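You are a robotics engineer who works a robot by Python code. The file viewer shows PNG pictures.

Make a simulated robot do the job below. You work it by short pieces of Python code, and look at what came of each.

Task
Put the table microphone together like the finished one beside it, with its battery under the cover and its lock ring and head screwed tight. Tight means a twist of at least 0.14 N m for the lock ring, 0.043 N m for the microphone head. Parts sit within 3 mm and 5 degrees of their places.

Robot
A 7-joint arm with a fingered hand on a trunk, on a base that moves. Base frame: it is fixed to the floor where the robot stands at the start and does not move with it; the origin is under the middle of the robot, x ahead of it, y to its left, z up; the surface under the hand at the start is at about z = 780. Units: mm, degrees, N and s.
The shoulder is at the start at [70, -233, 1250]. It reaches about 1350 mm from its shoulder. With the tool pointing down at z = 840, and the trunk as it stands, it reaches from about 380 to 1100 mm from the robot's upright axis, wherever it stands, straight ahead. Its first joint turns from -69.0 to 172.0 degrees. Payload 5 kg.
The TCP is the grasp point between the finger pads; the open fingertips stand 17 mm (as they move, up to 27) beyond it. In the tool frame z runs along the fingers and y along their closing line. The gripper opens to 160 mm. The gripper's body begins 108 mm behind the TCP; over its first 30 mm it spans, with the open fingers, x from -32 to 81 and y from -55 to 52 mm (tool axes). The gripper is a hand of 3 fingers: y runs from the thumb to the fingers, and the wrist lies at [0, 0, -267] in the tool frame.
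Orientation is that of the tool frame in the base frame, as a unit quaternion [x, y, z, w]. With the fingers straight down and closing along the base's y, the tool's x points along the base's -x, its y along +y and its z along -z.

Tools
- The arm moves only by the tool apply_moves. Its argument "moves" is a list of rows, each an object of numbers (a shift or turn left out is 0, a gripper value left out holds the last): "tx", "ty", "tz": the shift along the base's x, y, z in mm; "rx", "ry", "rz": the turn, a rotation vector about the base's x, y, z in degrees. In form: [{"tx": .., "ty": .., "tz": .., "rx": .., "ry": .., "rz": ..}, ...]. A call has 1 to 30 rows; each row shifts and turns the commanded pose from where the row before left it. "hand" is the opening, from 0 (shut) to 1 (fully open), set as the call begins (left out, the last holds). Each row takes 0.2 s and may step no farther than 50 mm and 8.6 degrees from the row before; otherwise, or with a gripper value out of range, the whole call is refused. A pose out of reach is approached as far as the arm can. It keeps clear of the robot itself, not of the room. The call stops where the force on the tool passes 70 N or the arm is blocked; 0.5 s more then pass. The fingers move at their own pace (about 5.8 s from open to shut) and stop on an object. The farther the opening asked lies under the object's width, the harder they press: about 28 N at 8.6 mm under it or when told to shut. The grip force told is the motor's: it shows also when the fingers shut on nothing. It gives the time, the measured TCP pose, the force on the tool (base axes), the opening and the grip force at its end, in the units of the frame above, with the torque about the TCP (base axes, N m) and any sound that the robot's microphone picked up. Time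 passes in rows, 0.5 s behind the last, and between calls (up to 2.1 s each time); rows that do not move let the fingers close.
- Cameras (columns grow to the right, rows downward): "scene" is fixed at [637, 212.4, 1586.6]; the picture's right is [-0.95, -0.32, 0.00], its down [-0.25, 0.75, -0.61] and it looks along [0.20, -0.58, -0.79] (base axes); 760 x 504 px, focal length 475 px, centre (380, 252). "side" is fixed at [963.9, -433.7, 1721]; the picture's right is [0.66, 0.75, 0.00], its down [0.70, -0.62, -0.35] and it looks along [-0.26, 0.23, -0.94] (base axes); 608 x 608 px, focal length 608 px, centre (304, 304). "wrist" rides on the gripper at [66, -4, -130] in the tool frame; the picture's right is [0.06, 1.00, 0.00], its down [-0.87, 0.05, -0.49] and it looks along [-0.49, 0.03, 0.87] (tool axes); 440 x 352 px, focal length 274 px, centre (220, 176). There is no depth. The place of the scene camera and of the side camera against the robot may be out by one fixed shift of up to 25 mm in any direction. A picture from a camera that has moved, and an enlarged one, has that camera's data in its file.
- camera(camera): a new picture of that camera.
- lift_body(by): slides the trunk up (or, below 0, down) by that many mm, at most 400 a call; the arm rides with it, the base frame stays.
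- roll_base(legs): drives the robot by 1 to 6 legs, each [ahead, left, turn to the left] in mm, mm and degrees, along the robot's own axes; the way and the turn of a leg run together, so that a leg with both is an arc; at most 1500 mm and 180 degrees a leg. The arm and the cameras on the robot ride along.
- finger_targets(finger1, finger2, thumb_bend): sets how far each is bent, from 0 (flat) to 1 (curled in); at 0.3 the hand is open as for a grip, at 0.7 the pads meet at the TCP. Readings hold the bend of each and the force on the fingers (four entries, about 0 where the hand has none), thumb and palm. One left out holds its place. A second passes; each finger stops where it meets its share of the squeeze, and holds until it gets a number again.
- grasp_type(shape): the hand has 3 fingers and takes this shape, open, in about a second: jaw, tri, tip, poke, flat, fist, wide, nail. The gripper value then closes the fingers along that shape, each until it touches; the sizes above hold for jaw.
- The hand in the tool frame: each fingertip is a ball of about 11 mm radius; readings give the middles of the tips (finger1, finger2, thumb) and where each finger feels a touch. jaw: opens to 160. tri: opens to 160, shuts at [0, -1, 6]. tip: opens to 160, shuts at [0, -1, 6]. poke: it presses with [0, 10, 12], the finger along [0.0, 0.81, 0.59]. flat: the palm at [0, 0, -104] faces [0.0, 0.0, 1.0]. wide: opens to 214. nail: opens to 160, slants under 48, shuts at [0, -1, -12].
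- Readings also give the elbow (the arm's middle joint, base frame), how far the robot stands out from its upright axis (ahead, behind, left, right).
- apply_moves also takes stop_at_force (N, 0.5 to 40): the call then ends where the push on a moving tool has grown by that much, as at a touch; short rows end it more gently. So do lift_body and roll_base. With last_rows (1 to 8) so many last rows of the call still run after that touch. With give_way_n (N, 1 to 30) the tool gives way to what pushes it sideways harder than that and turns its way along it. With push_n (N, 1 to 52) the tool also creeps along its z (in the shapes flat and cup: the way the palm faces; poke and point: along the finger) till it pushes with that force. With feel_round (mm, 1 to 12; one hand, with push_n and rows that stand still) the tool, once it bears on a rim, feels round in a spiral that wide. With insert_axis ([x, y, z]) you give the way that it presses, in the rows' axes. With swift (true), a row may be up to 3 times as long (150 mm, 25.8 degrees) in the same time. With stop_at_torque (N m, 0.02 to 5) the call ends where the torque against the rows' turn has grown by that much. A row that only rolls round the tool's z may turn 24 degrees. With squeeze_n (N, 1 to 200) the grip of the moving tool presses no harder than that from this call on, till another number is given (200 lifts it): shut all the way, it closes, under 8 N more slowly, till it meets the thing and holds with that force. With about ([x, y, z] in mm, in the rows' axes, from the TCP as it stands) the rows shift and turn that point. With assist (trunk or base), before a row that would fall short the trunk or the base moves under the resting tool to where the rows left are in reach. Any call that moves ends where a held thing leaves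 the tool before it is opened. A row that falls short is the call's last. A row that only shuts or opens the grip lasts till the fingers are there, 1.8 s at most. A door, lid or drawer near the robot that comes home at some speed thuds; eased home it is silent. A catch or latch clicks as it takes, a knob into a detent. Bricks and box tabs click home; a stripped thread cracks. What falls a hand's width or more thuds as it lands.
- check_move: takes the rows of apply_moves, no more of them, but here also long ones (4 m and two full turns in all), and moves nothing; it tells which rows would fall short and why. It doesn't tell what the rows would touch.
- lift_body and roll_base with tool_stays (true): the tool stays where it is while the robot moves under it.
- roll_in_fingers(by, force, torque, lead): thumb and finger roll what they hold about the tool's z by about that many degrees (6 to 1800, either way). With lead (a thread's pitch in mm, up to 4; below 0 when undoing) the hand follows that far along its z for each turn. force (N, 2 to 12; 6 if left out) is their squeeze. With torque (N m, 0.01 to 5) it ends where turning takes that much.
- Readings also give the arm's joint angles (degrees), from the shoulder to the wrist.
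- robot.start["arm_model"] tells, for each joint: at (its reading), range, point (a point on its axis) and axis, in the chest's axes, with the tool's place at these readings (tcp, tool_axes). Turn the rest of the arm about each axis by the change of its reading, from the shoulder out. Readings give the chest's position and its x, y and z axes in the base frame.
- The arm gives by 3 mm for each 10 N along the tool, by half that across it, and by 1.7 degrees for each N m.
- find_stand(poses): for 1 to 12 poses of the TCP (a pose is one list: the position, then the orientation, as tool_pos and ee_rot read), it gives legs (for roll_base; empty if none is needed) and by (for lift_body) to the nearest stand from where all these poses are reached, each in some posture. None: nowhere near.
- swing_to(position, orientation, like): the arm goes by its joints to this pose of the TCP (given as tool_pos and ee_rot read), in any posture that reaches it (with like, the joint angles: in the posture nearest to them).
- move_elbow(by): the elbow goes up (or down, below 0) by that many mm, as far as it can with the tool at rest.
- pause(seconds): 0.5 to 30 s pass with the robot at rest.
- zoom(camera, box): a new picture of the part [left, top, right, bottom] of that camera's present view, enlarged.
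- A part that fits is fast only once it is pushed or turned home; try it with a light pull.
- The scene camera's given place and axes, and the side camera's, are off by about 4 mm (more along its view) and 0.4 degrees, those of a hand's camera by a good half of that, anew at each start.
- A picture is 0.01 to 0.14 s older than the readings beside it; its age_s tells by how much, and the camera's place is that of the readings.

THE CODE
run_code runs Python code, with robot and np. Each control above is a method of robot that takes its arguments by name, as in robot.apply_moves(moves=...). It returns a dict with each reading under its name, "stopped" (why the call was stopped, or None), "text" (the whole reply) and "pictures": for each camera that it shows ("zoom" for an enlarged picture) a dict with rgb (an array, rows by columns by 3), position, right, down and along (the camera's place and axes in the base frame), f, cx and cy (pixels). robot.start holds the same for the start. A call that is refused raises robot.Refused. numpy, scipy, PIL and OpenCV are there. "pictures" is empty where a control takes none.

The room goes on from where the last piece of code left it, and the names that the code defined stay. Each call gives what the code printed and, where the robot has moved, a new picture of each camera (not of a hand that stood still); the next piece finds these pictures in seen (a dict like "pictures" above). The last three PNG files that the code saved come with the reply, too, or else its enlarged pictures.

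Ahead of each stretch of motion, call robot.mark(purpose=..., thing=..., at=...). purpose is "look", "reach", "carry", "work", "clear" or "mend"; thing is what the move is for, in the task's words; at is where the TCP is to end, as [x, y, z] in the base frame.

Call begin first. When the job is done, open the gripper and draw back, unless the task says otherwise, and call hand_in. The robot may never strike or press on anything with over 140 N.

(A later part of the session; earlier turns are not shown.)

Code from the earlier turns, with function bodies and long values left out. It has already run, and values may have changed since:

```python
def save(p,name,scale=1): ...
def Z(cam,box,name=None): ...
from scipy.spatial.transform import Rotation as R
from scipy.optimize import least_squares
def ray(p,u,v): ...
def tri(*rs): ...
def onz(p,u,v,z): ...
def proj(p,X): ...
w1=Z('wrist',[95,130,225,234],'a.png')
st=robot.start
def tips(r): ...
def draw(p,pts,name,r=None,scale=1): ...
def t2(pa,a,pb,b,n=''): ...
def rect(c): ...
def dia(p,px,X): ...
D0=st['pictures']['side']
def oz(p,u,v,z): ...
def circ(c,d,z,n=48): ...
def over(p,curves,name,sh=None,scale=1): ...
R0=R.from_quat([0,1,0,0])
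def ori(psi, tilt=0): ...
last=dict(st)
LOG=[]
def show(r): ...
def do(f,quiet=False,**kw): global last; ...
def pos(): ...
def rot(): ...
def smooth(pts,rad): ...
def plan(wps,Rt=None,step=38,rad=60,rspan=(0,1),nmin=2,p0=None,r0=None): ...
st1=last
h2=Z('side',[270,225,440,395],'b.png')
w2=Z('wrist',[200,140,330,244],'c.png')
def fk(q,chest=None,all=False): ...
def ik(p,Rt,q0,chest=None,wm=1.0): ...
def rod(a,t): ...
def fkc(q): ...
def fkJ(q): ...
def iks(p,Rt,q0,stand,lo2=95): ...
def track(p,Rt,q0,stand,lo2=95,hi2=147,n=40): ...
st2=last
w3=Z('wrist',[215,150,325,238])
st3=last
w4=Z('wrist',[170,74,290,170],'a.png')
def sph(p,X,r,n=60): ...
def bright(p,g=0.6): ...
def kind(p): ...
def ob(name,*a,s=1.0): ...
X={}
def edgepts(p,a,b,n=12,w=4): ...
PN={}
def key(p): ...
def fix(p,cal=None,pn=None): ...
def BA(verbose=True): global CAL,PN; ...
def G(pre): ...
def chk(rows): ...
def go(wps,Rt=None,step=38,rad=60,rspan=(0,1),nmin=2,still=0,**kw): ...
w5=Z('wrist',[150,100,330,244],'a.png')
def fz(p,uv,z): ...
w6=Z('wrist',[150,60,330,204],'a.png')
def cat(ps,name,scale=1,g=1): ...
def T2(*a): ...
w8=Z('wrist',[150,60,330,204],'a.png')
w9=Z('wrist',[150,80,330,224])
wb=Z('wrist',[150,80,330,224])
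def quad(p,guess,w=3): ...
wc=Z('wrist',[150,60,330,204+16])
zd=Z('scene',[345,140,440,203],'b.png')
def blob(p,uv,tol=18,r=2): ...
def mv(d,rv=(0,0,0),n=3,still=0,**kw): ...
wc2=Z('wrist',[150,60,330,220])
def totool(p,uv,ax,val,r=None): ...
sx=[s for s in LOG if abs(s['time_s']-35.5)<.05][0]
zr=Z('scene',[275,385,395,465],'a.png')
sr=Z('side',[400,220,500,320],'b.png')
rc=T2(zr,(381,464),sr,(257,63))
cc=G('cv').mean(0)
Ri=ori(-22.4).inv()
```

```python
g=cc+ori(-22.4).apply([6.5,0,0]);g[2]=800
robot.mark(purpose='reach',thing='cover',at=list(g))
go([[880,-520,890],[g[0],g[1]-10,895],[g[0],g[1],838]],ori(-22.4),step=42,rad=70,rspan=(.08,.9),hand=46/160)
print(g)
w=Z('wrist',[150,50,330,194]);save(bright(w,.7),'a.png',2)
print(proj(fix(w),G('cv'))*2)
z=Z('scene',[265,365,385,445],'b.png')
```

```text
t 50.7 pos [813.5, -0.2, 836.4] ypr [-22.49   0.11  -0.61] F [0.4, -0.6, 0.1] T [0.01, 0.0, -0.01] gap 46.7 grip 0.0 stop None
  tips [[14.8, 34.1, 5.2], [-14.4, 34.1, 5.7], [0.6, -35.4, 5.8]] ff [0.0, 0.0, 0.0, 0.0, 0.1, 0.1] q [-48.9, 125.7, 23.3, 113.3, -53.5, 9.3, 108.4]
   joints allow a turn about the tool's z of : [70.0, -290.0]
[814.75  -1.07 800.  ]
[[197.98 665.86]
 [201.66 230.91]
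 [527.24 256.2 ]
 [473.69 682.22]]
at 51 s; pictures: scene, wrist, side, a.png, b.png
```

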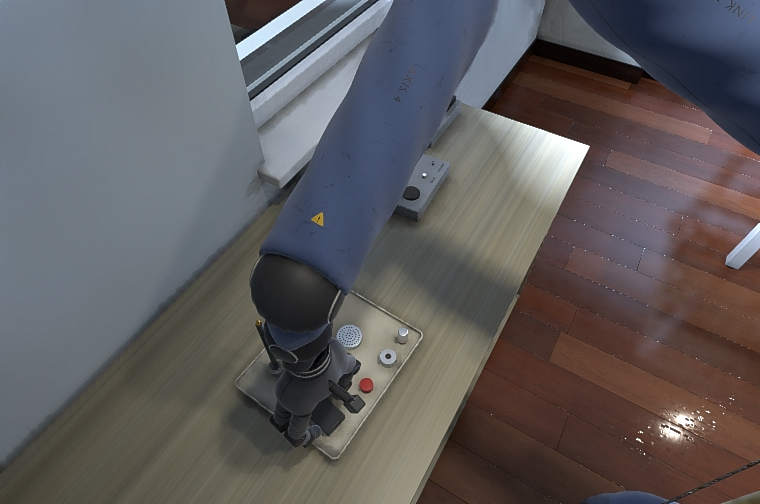

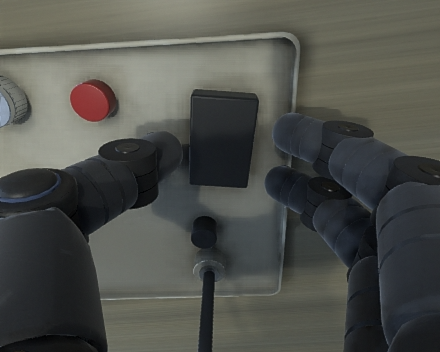

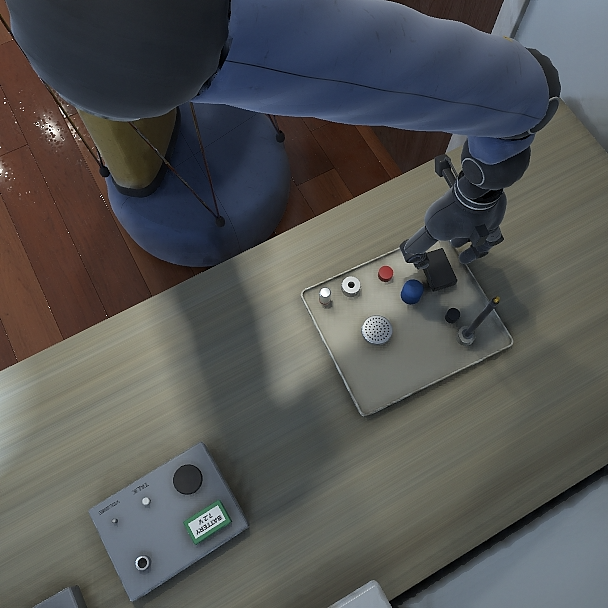

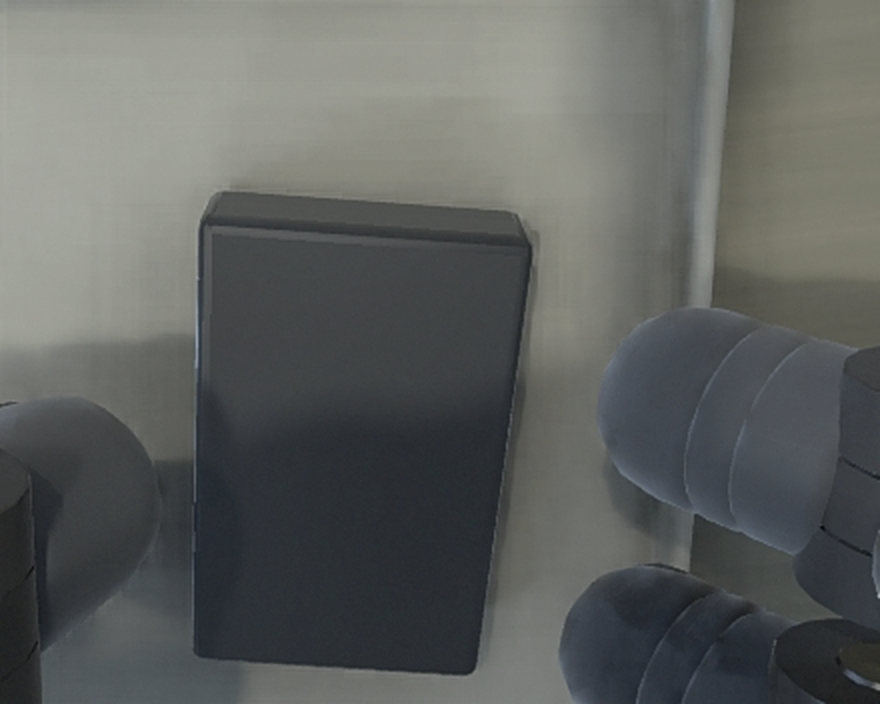

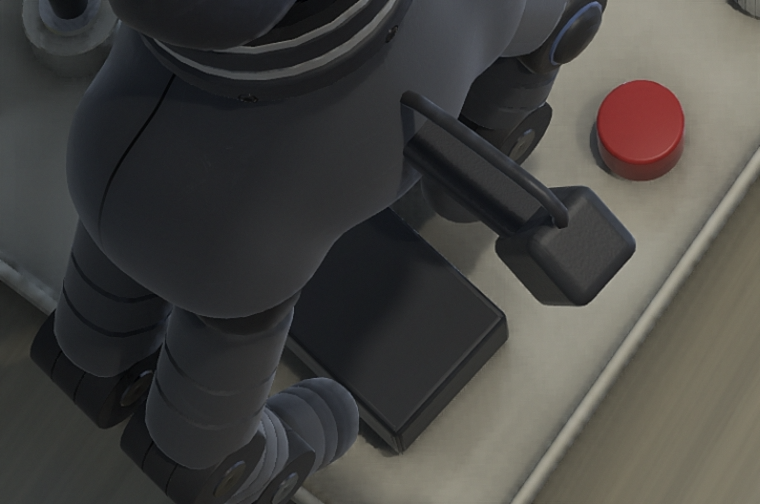

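```python
MS=[]
def addm(p,s):
    Ri=R.from_quat(s['ee_rot']).inv(); MS.append(np.r_[Ri.apply(p['position']-np.array(s['tool_pos'])),Ri.apply(p['right']),Ri.apply(p['down']),Ri.apply(p['along'])])
def at(t): return [s for s in LOG if abs(s['time_s']-t)<.05][0]
for p,s in [(w1,st),(w2,st1),(w3,st2),(w4,st3),(w5,at(18.9)),(w6,at(21.6)),(w8,at(27.4)),(w9,at(30.7)),(wb,at(33.3)),(wc,at(35.5)),(wc2,at(46.3)),(w,last)]: addm(p,s)
def camtool(p):
    m=np.mean(MS,0);Mt=R.from_matrix(m[3:].reshape(3,3).T);Rc=R.from_matrix(np.stack([p['right'],p['down'],p['along']],1));Rt=Rc*Mt.inv()
    return p['position']-Rt.apply(m[:3]),Rt
print(np.mean(MS,0),np.std(MS,0))
def ypr(Rm): return (Rm*R0.inv()).as_euler('ZYX',degrees=True)
pt,Rt=camtool(w);print(pt,ypr(Rt))
C=np.array([fz(w,np.array(uv)/2,799) for uv in [(193,657),(201,222),(533,247),(476,675)]]);rect(C)
print(ori(-22.4).inv().apply(C.mean(0)-pt))
wk=Z('wrist',[160,205,260,285]);wr=Z('wrist',[45,62,145,142]);cat([wk,wr],'c.png',g=.7);print(proj(fix(wk),np.array([X['knob'],X['stembot']])),proj(fix(wr),X['red']))
sBat=Z('side',[155,450,255,550])
d=C.mean(0)+ori(-22.4).apply([6.5,0,0])-pt
go([pos()+[d[0],d[1],-29]],ori(-22.4),step=10)
do(robot.apply_moves,moves=[{'tz':-1.5}]*8,stop_at_force=2.5)
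w=Z('wrist',[110,70,330,246]);save(bright(w,.7),'a.png',2)
s=Z('side',[385,220,495,330],'b.png')
```

```text
[  65.65   -4.42 -130.77    0.06    1.     -0.     -0.87    0.05   -0.49   -0.49    0.03    0.87] [0.61 0.72 0.74 0.   0.   0.   0.   0.   0.   0.   0.   0.  ]
[813.76   1.71 835.41] [-22.45   0.08  -0.51]
centre [819.81  -3.15 799.  ]
 len 62.2 ang 157.1
 len 40.8 ang 67.0
 len 62.0 ang -22.5
 len 41.2 ang -112.8
[-7.44 -2.19 36.41]
[[190.81 158.86]
 [215.02 313.83]] [198.26 189.05]
t 52.2 pos [813.5, -1.3, 808.2] ypr [-22.37  -0.16   0.38] F [0.4, 0.4, -0.2] T [0.0, 0.03, 0.01] gap 46.7 grip 0.1 stop None
  tips [[14.8, 34.1, 5.2], [-14.4, 34.1, 5.7], [0.6, -35.4, 5.8]] ff [0.1, 0.0, 0.1, 0.1, 0.1, 0.0] q [-51.4, 125.1, 22.9, 113.1, -51.0, 6.6, 108.0]
   joints allow a turn about the tool's z of : [70.0, -290.0]
t 53.9 pos [813.6, -2.2, 802.5] ypr [-22.37  -0.16   0.38] F [-0.8, 0.5, -0.6] T [-0.02, -0.01, 0.0] gap 47.5 grip 0.0 stop stopped in row 6: the force on the tool changed by as much as was asked; the commanded pose now lies on the row's line, as far along as the tool got
  tips [[14.8, 34.1, 5.2], [-14.4, 34.1, 5.7], [0.6, -35.4, 5.8]] ff [0.0, 0.0, 0.0, 0.0, 0.2, 0.0] q [-52.1, 125.3, 23.0, 112.8, -50.6, 6.4, 108.0]
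   joints allow a turn about the tool's z of : [70.0, -290.0]
   stopped in row 6 : the force on the tool changed by as much as was asked; the commanded pose now lies on the row's line, as far along as the tool got
at 54 s; pictures: scene, wrist, side, c.png, a.png, b.png
```

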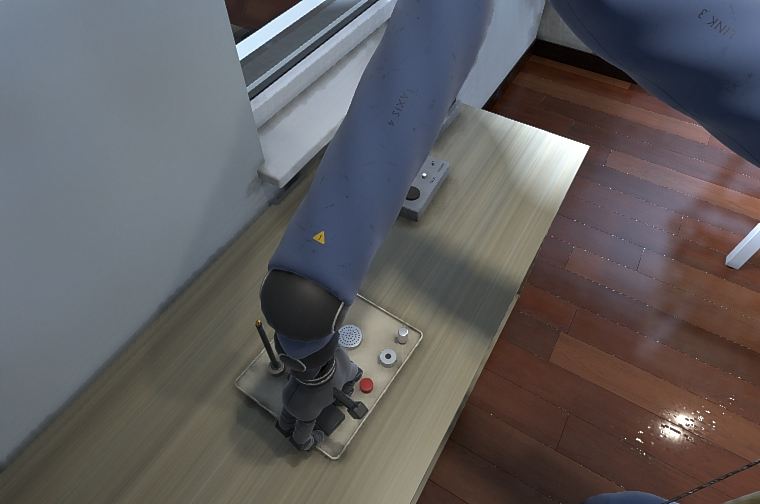

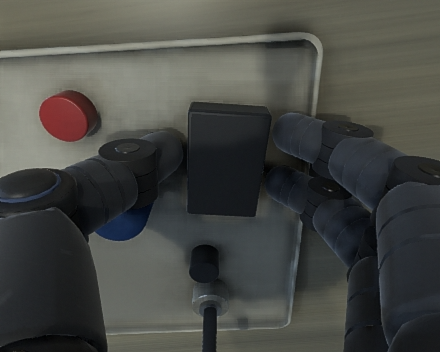

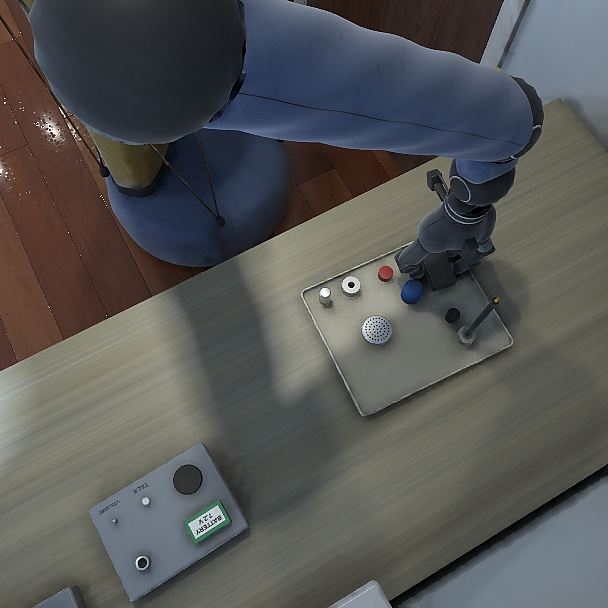

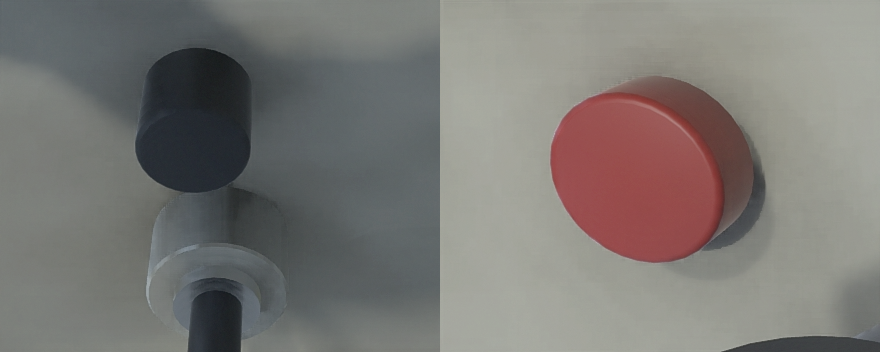

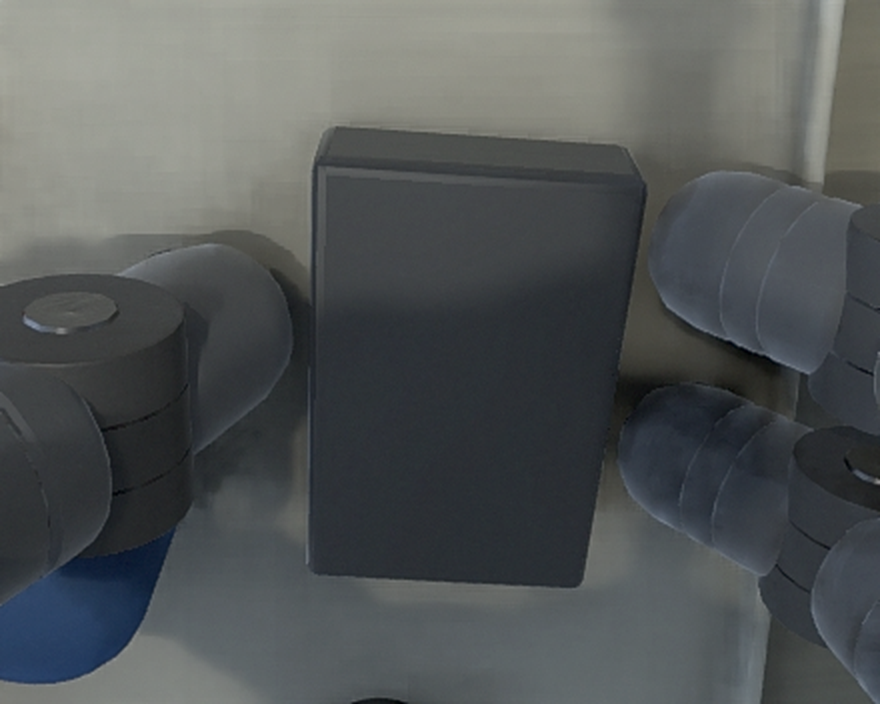

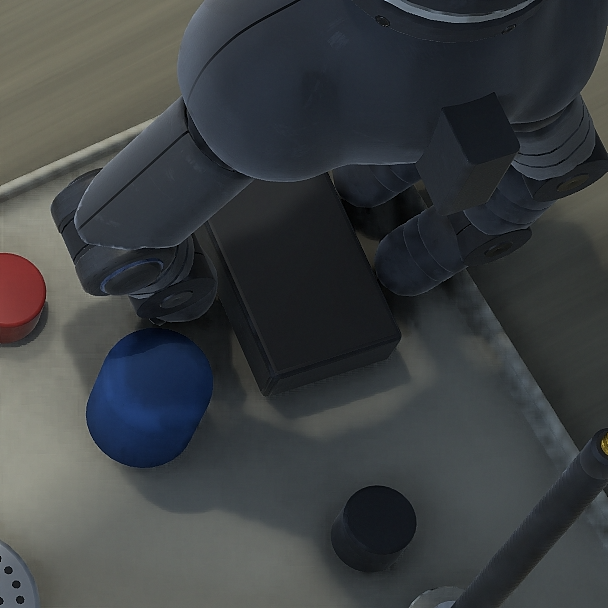

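```python
pt,Rt=camtool(w);print(pt,ypr(Rt))
uvs=np.array([(307,573),(311,162),(650,181),(584,588)])/2
for zz in (798,799,800): rect(np.array([fz(w,uv,zz) for uv in uvs]))
a=T2(w,uvs[0],s,(274,372));b=T2(w,uvs[3],s,(402,335))
for zz in (781,783,785): print(zz,proj(fix(w),np.array([np.r_[fz(w,uvs[i],799)[:2],zz] for i in (1,2)])).ravel()*2)
```

```text
[813.57  -0.94 802.05] [-22.39  -0.16   0.39]
centre [820.56  -3.58 798.  ]
 len 63.2 ang 157.3
 len 42.0 ang 67.9
 len 63.7 ang -22.4
 len 42.3 ang -112.9
centre [820.04  -3.44 799.  ]
 len 62.7 ang 157.3
 len 41.7 ang 67.9
 len 63.2 ang -22.4
 len 41.9 ang -112.9
centre [819.52  -3.29 800.  ]
 len 62.2 ang 157.3
 len 41.4 ang 67.9
 len 62.8 ang -22.4
 len 41.6 ang -112.9
[840.37 -34.05 800.37] [0.41, 0.41]
[857.05   3.6  799.03] [0.26, 0.26]
781 [323.86 123.95 627.57 141.34]
783 [322.57 127.78 629.84 145.34]
785 [321.24 131.7  632.15 149.43]
at 54 s; pictures: none, as the robot has not moved
```

```python
do(robot.apply_moves,moves=[{'tz':-.3}]+[{'tz':-1}]*4,stop_at_force=4,hand=42/160)
do(robot.apply_moves,moves=[{'tz':0}],hand=0,squeeze_n=8)
w=Z('wrist',[110,70,330,246]);save(bright(w,.7),'a.png',2);print(camtool(w)[0])
```

```text
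t 55.4 pos [813.6, -2.3, 802.9] ypr [-22.37  -0.14   0.49] F [0.0, 0.7, 1.6] T [0.02, 0.02, -0.04] gap 40.8 grip 0.1 stop stopped in row 4: the force on the tool changed by as much as was asked; the commanded pose now lies on the row's line, as far along as the tool got
  tips [[15.1, 31.7, 6.9], [-15.4, 32.2, 7.3], [0.1, -33.6, 5.2]] ff [1.0, 0.3, 0.0, 0.0, 0.8, 0.0] q [-52.0, 125.2, 23.0, 112.9, -50.6, 6.4, 108.0]
   touch : [[17.0, 31.1, 18.9], [-11.8, 30.9, 18.8], [1.7, -36.8, 18.7]]
   joints allow a turn about the tool's z of : [70.0, -290.0]
   stopped in row 4 : the force on the tool changed by as much as was asked; the commanded pose now lies on the row's line, as far along as the tool got
t 56.4 pos [813.5, -2.5, 801.6] ypr [-22.37  -0.16   0.38] F [0.5, -0.5, 1.9] T [-0.06, 0.02, 0.01] gap 37.1 grip 8.1 stop None
  tips [[15.4, 28.4, 6.2], [-14.3, 29.7, 7.1], [0.0, -30.2, 5.0]] ff [3.6, 4.0, 0.1, 0.0, 8.5, 0.1] q [-52.0, 125.2, 22.9, 112.9, -50.6, 6.3, 108.0]
   mean force : [-0.11, -0.26, 2.05]
   touch : [[15.2, 20.2, 6.1], [-15.2, 20.9, 7.1], [-0.5, -22.9, 5.2]]
   joints allow a turn about the tool's z of : [70.0, -290.0]
[813.03  -3.   802.78]
at 56 s; pictures: scene, wrist, side, a.png
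```

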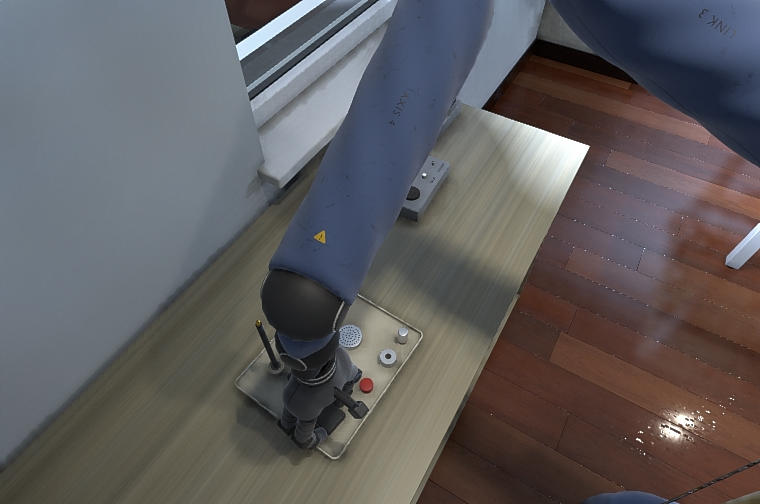

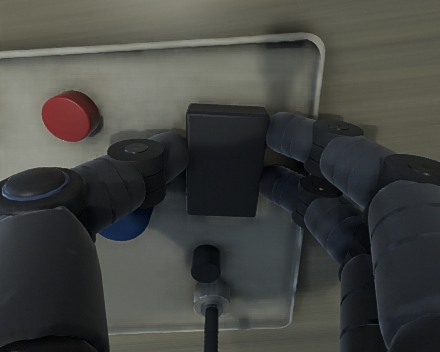

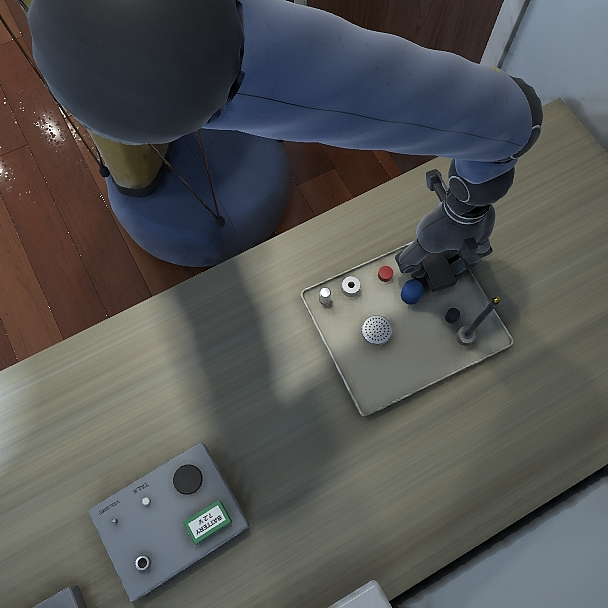

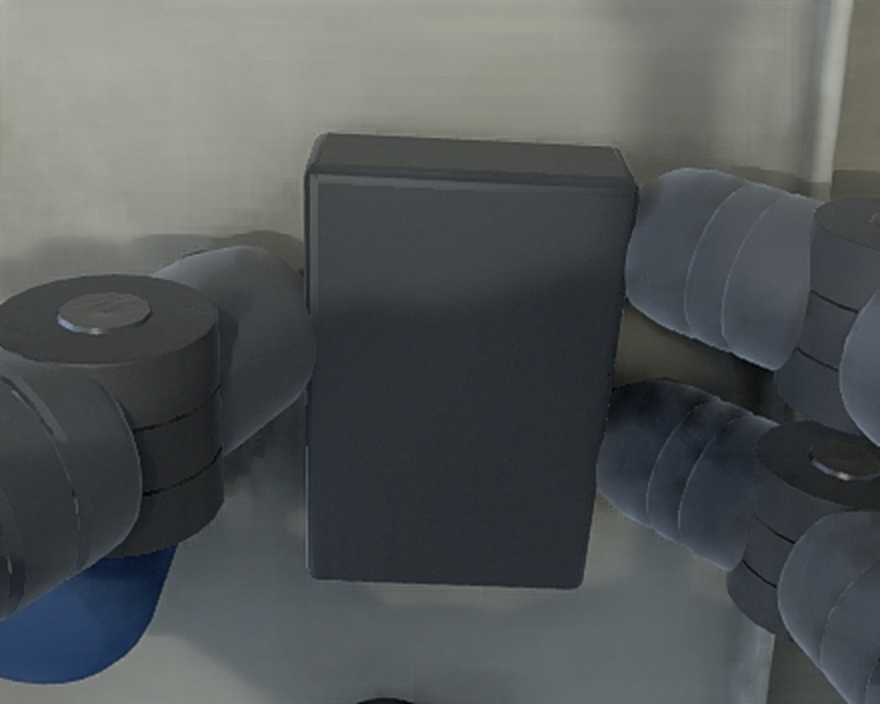

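```python
w_0=w
robot.mark(purpose='carry',thing='cover',at=[881.5,-532,838])
go([pos()+[0,0,30]],step=12,squeeze_n=6)
w=Z('wrist',[110,70,330,246]);cat([w_0,w],'a.png',2,.7)
gq=np.array([(307,577),(305,170),(639,183),(584,589)])/2
s=Z('side',[385,210,495,320],'b.png')
```

```text
t 57.6 pos [813.1, -2.9, 833.1] ypr [-22.49  -0.14   0.49] F [0.0, 0.4, 0.4] T [0.02, -0.03, 0.04] gap 36.4 grip 5.8 stop None
  tips [[15.4, 28.4, 6.2], [-14.3, 29.7, 7.1], [-0.2, -31.4, 5.2]] ff [2.7, 3.0, 0.1, 0.0, 5.8, 0.1] q [-48.5, 124.9, 22.7, 113.8, -52.8, 8.1, 108.1]
   touch : [[14.9, 20.4, 5.5], [-14.7, 21.1, 7.6], [-0.2, -21.5, 4.7]]
   joints allow a turn about the tool's z of : [60.0, -290.0]
at 58 s; pictures: scene, wrist, side, a.png, b.png
```

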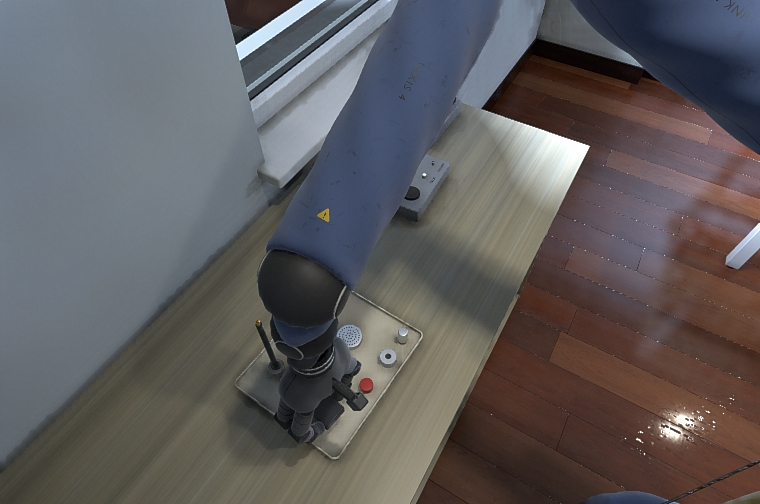

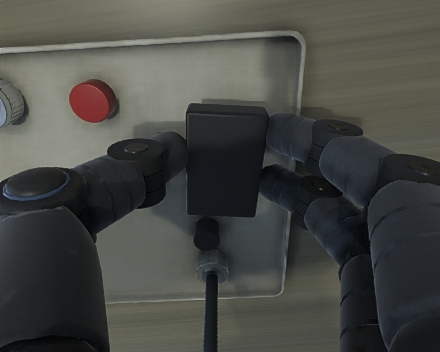

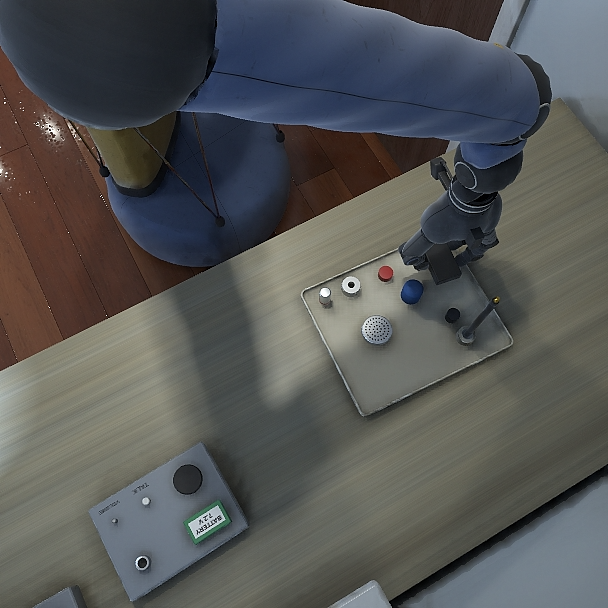

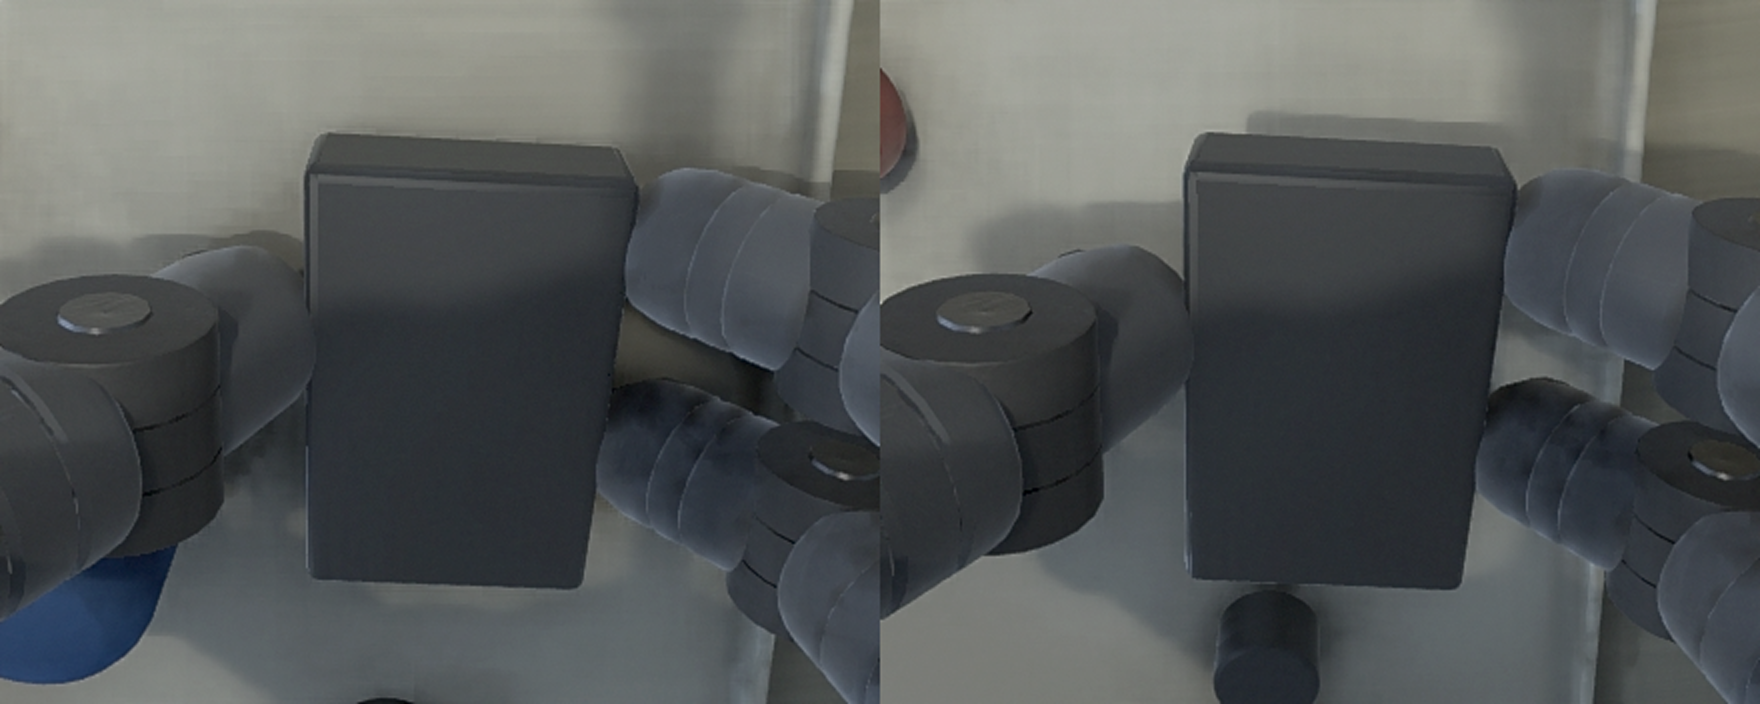

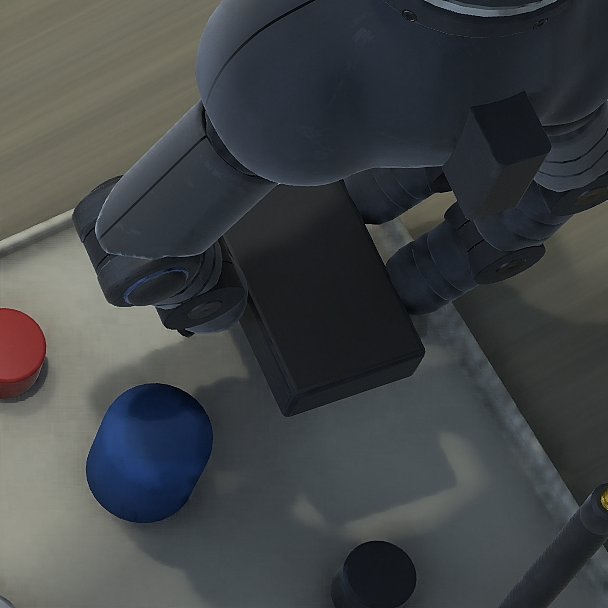

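```python
def inhand(p,uv,zt):
    pt,Rt=camtool(p);o,d=ray(fix(p,pn={}),*uv);o=Rt.inv().apply(o-pt);d=Rt.inv().apply(d);return o+d*(zt-o[2])/d[2]
Ch=np.array([inhand(w,uv,2.8) for uv in gq]);rect(Ch)
pc=G('pk').mean(0);Rg=ori(80.4);t=pc-Rg.apply(Ch.mean(0));t[2]=858;print(t)
robot.mark(purpose='carry',thing='cover',at=[t[0],t[1],838])
go([[813,-4,866],[825,-200,870],[t[0],t[1]+2,874],t],Rg,step=36,rad=60,rspan=(.15,.92))
w=Z('wrist',[110,70,330,246]);save(bright(w,.7),'a.png',2)
z=Z('scene',[345,140,440,203]);save(bright(z,.7),'b.png',2)
wd=Z('wrist',[320,10,410,82],'c.png');print(proj(fix(wd),X['talk']))
```

```text
centre [-7.35 -0.4   2.8 ]
 len 62.3 ang -0.4
 len 41.0 ang 88.6
 len 62.8 ang 178.9
 len 41.8 ang -90.6
[ 881.09 -532.24  858.  ]
t 62.0 pos [882.4, -532.9, 856.2] ypr [80.43 -0.19 -0.31] F [-0.2, 0.4, -0.1] T [-0.04, -0.07, 0.01] gap 36.4 grip 6.2 stop None
  tips [[15.4, 28.4, 6.2], [-14.3, 29.7, 7.1], [-0.2, -31.4, 5.2]] ff [2.8, 3.0, 0.1, 0.0, 5.7, 0.0] q [-0.8, 118.9, -49.7, 92.9, -38.1, 26.1, -40.1]
   touch : [[14.9, 20.3, 5.2], [-14.6, 21.0, 7.1], [0.5, -20.7, 5.4]]
   joints allow a turn about the tool's z of : [230.0, -180.0]
[195.08 215.52]
at 62 s; pictures: scene, wrist, side, a.png, b.png, c.png
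```

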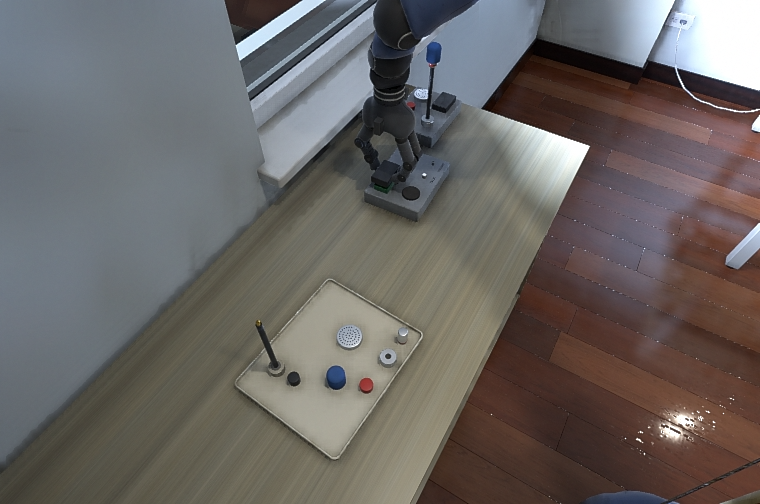

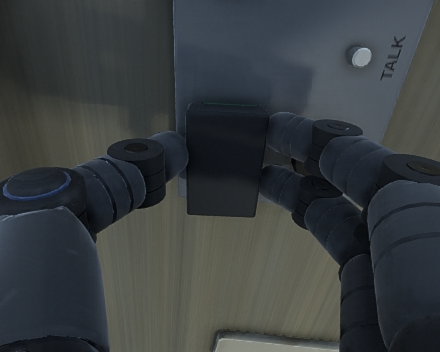

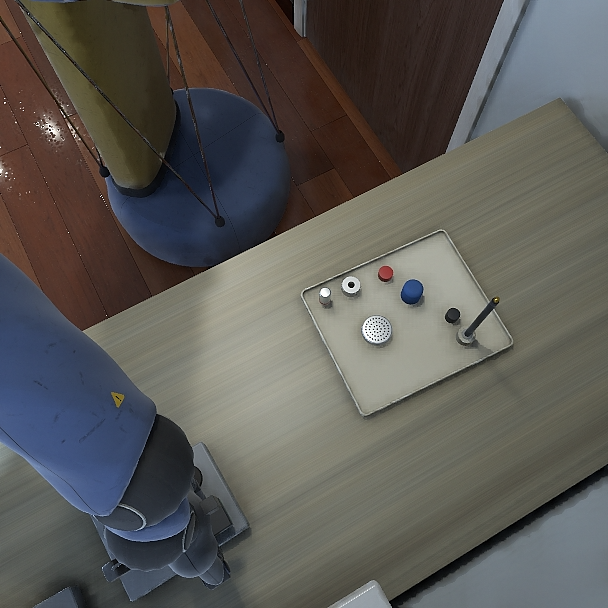

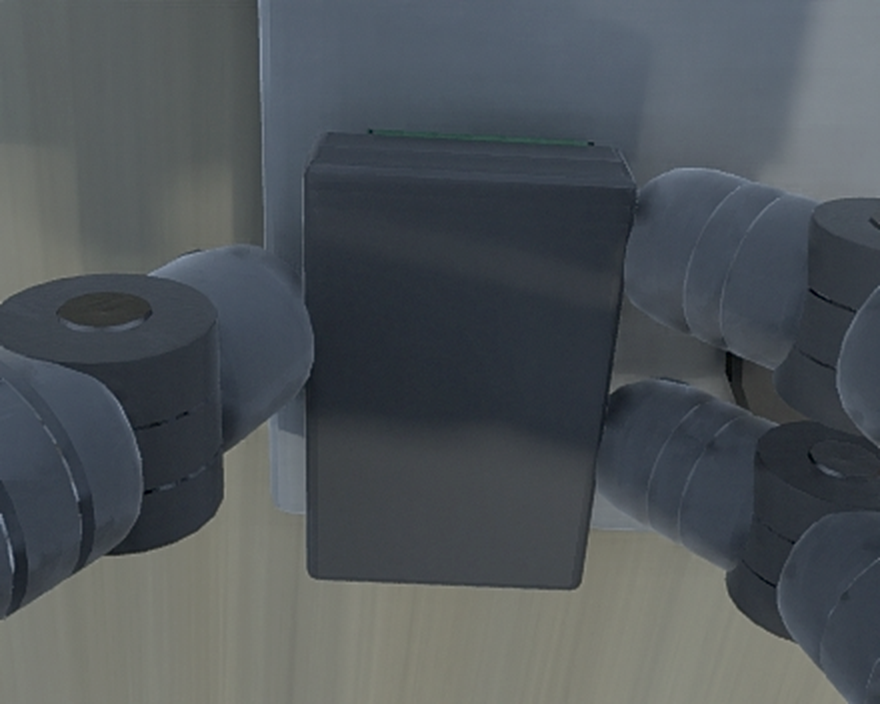

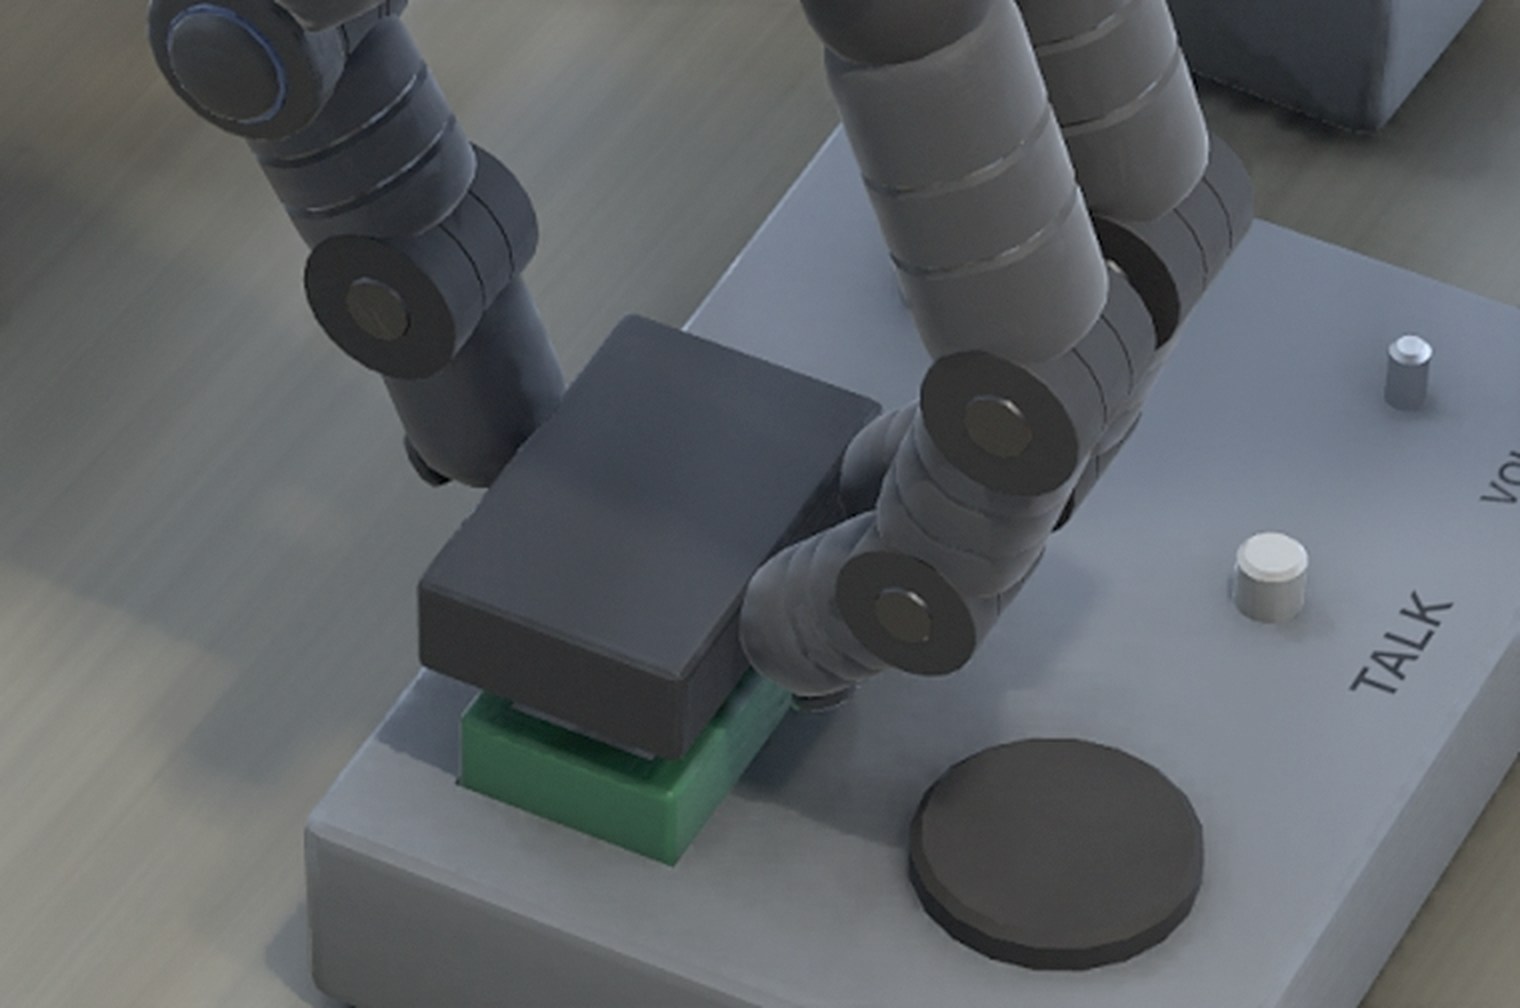

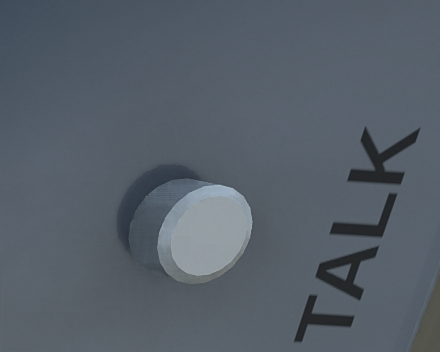

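```python
def local(land,pts=(),pri=(.8,.8,.8,.13,.13,.13)):
    # land: (pic,uv,X); pts: lists of (pic,uv); all wrist pictures are from the same stop
    k=key(land[0][0] if land else pts[0][0][0])
    def f(x):
        pn={k:x[:6]};r=[x[:6]/pri]
        for p,uv,Xw in land: r.append((proj(fix(p,pn=pn),Xw)-uv)/(p['f']/700))
        for i,L in enumerate(pts):
            for p,uv in L: r.append((proj(fix(p,pn=pn),x[6+3*i:9+3*i])-uv)/1.5)
        return np.concatenate(r)
    x0=np.r_[np.zeros(6),np.array([tri(*[ray(fix(p),*uv) for p,uv in L])[0] for L in pts]).ravel()]
    s=least_squares(f,x0);PN[k]=s.x[:6];print('pn',s.x[:6],'res',s.fun[6:]);return s.x[6:].reshape(-1,3)
tb=blob(wd,(210,235))[0]
sq=np.array([(416,584),(631,311),(885,403),(684,681)])/2
Cw=local([(w,np.array([367,129])/2,X['pk0']),(w,np.array([594,141])/2,X['pk1']),(wd,tb,X['talk'])],[[(w,a),(z,b)] for a,b in zip(gq,sq)])
print(Cw);rect(Cw);print('need',pc-Cw.mean(0))
```

```text
pn [-1.28 -1.12 -0.6   0.09 -0.11 -0.03] res [-0.53 -0.31 -0.57  0.4   0.19 -0.33 -0.11  0.03  0.1   0.04  0.69 -0.22 -0.83 -0.22  0.2  -0.07 -0.25  0.   -0.22  0.07  0.21  0.03]
[[ 909.53 -499.94  855.72]
 [ 899.08 -561.07  856.79]
 [ 859.33 -555.    856.01]
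 [ 868.73 -493.57  855.79]]
centre [ 884.17 -527.4   856.08]
 len 62.0 ang -99.7
 len 40.2 ang 171.3
 len 62.1 ang 81.3
 len 41.3 ang -8.9
need [ -1.45   2.34 -36.83]
at 62 s; pictures: none, as the robot has not moved
```

```python
do(robot.apply_moves,moves=[dict(tx=-.7,ty=1.15,tz=-1.5,rz=-.3)]*2+[dict(tz=-1.5)]*14,stop_at_force=5)
w=Z('wrist',[110,70,330,246]);save(bright(w,.7),'a.png',2)
z=Z('scene',[345,140,440,203]);save(bright(z,.7),'b.png',2)
```

```text
t 65.9 pos [879.9, -529.8, 836.3] ypr [80.02 -0.16  0.01] F [1.3, -0.9, 0.6] T [0.03, 0.05, 0.02] gap 36.1 grip 5.9 stop stopped in row 16: the force on the tool changed by as much as was asked; the commanded pose now lies on the row's line, as far along as the tool got
  tips [[15.4, 28.4, 6.2], [-14.3, 29.7, 7.1], [-0.2, -31.4, 5.2]] ff [3.0, 3.1, 0.0, 0.0, 6.2, 0.0] q [-1.4, 117.4, -49.4, 92.7, -38.0, 24.9, -39.6]
   touch : [[15.5, 20.7, 5.6], [-14.9, 20.4, 7.5], [-0.6, -21.0, 5.0]]
   joints allow a turn about the tool's z of : [220.0, -180.0]
   heard : snap
   stopped in row 16 : the force on the tool changed by as much as was asked; the commanded pose now lies on the row's line, as far along as the tool got
at 66 s; pictures: scene, wrist, side, a.png, b.png
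```

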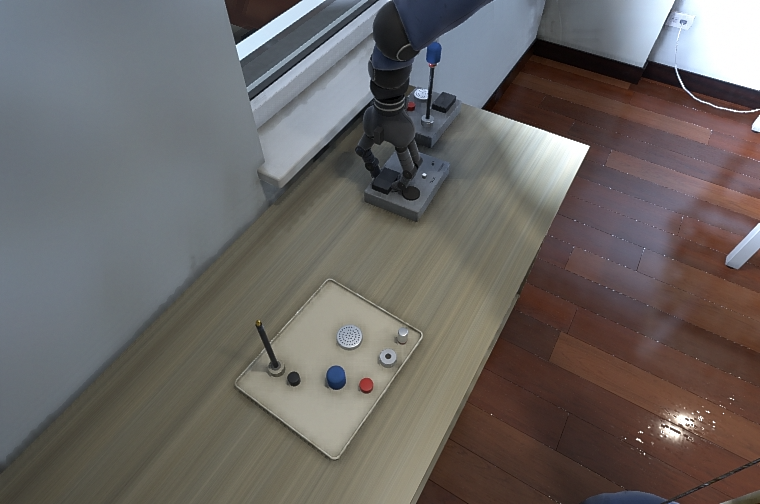

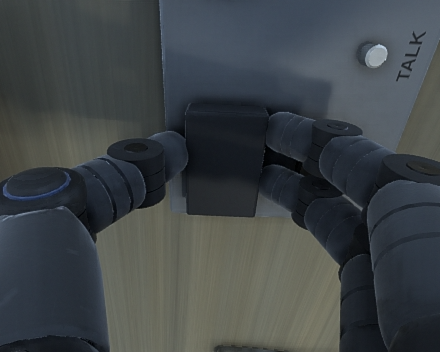

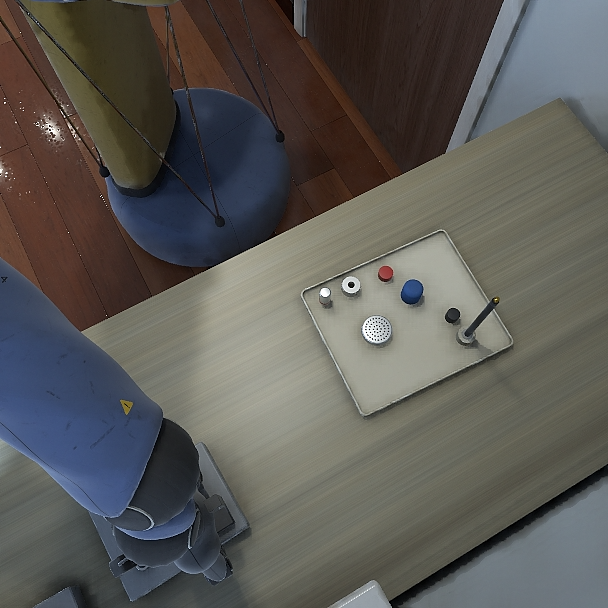

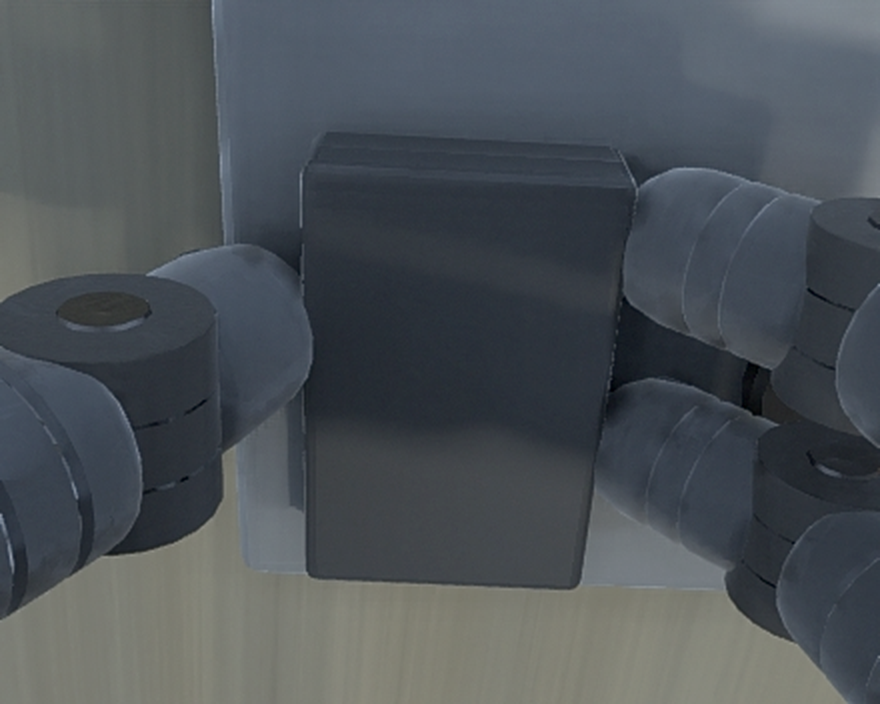

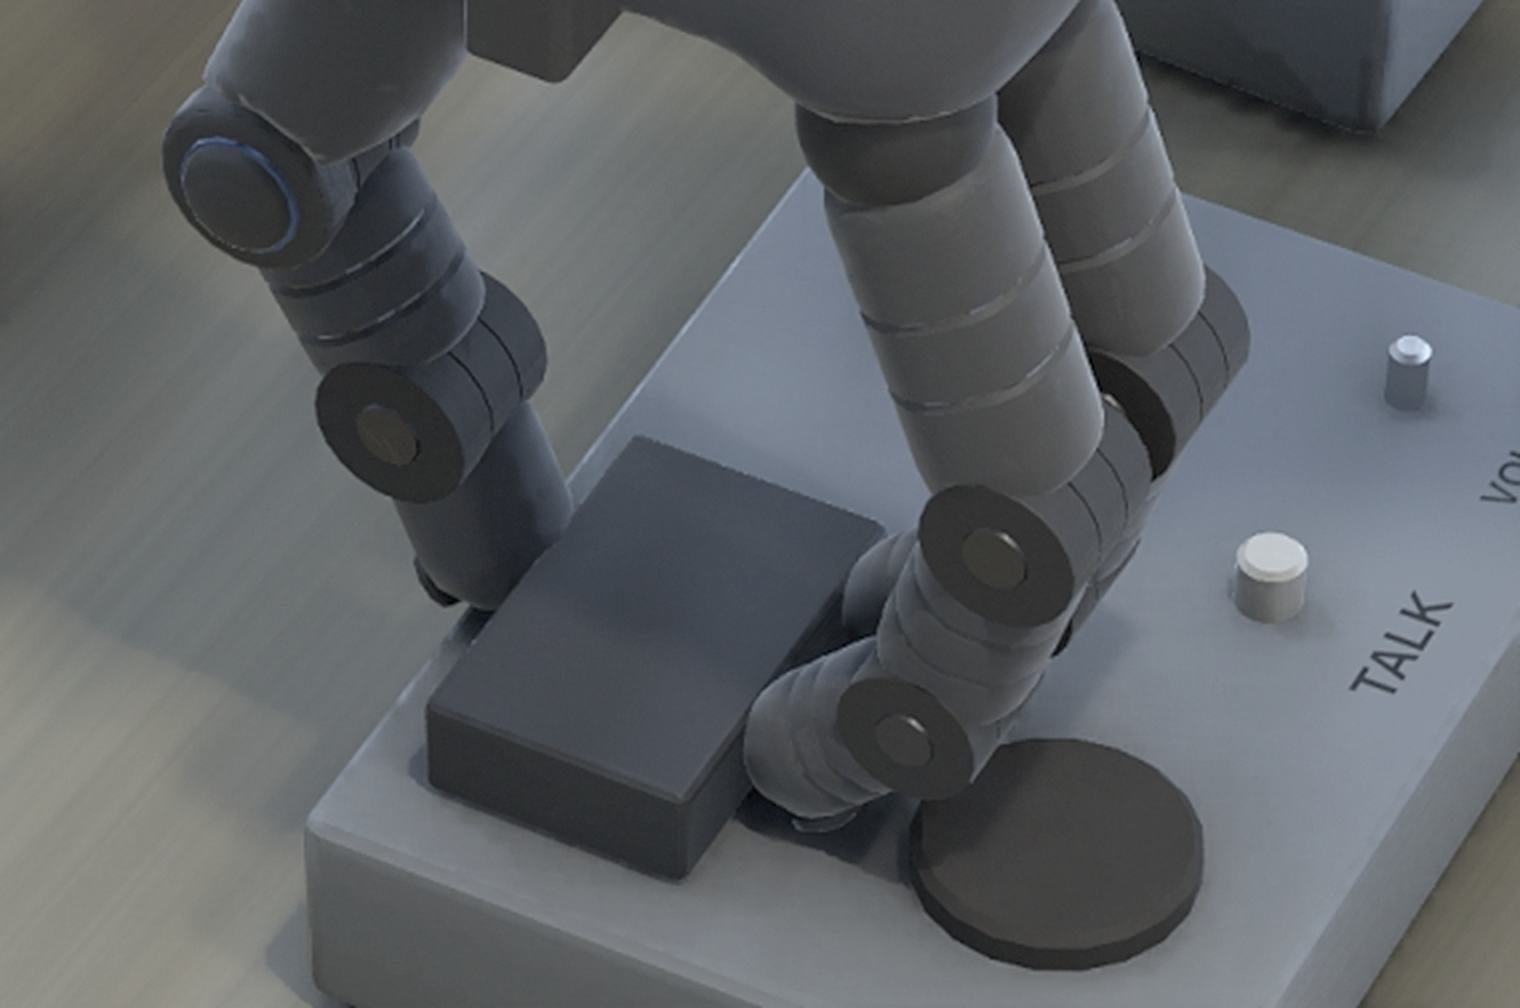

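```python
robot.mark(purpose='work',thing='cover',at=list(pos()+[0,0,2]))
z_0=z
do(robot.apply_moves,moves=[dict(tz=.7)]*3+[dict(tz=0)]*2)
z=Z('scene',[345,140,440,203]);cat([z_0,z],'b.png',1,.7)
```

```text
t 66.9 pos [881.2, -530.1, 838.4] ypr [80.02 -0.16  0.01] F [1.7, -0.7, -4.6] T [-0.01, -0.03, 0.05] gap 35.5 grip 5.7 stop None
  tips [[14.4, 29.5, 6.3], [-14.3, 29.7, 7.1], [-0.2, -31.4, 5.2]] ff [2.2, 2.1, 0.0, 0.0, 6.1, 0.0] q [-1.2, 117.6, -49.6, 92.9, -38.0, 24.9, -39.6]
   mean force : [1.68, -0.66, -3.5]
   touch : [[16.0, 19.9, 6.0], [-15.0, 19.4, 6.6], [-0.4, -22.2, 5.0]]
   joints allow a turn about the tool's z of : [220.0, -180.0]
at 67 s; pictures: scene, wrist, side, b.png
```

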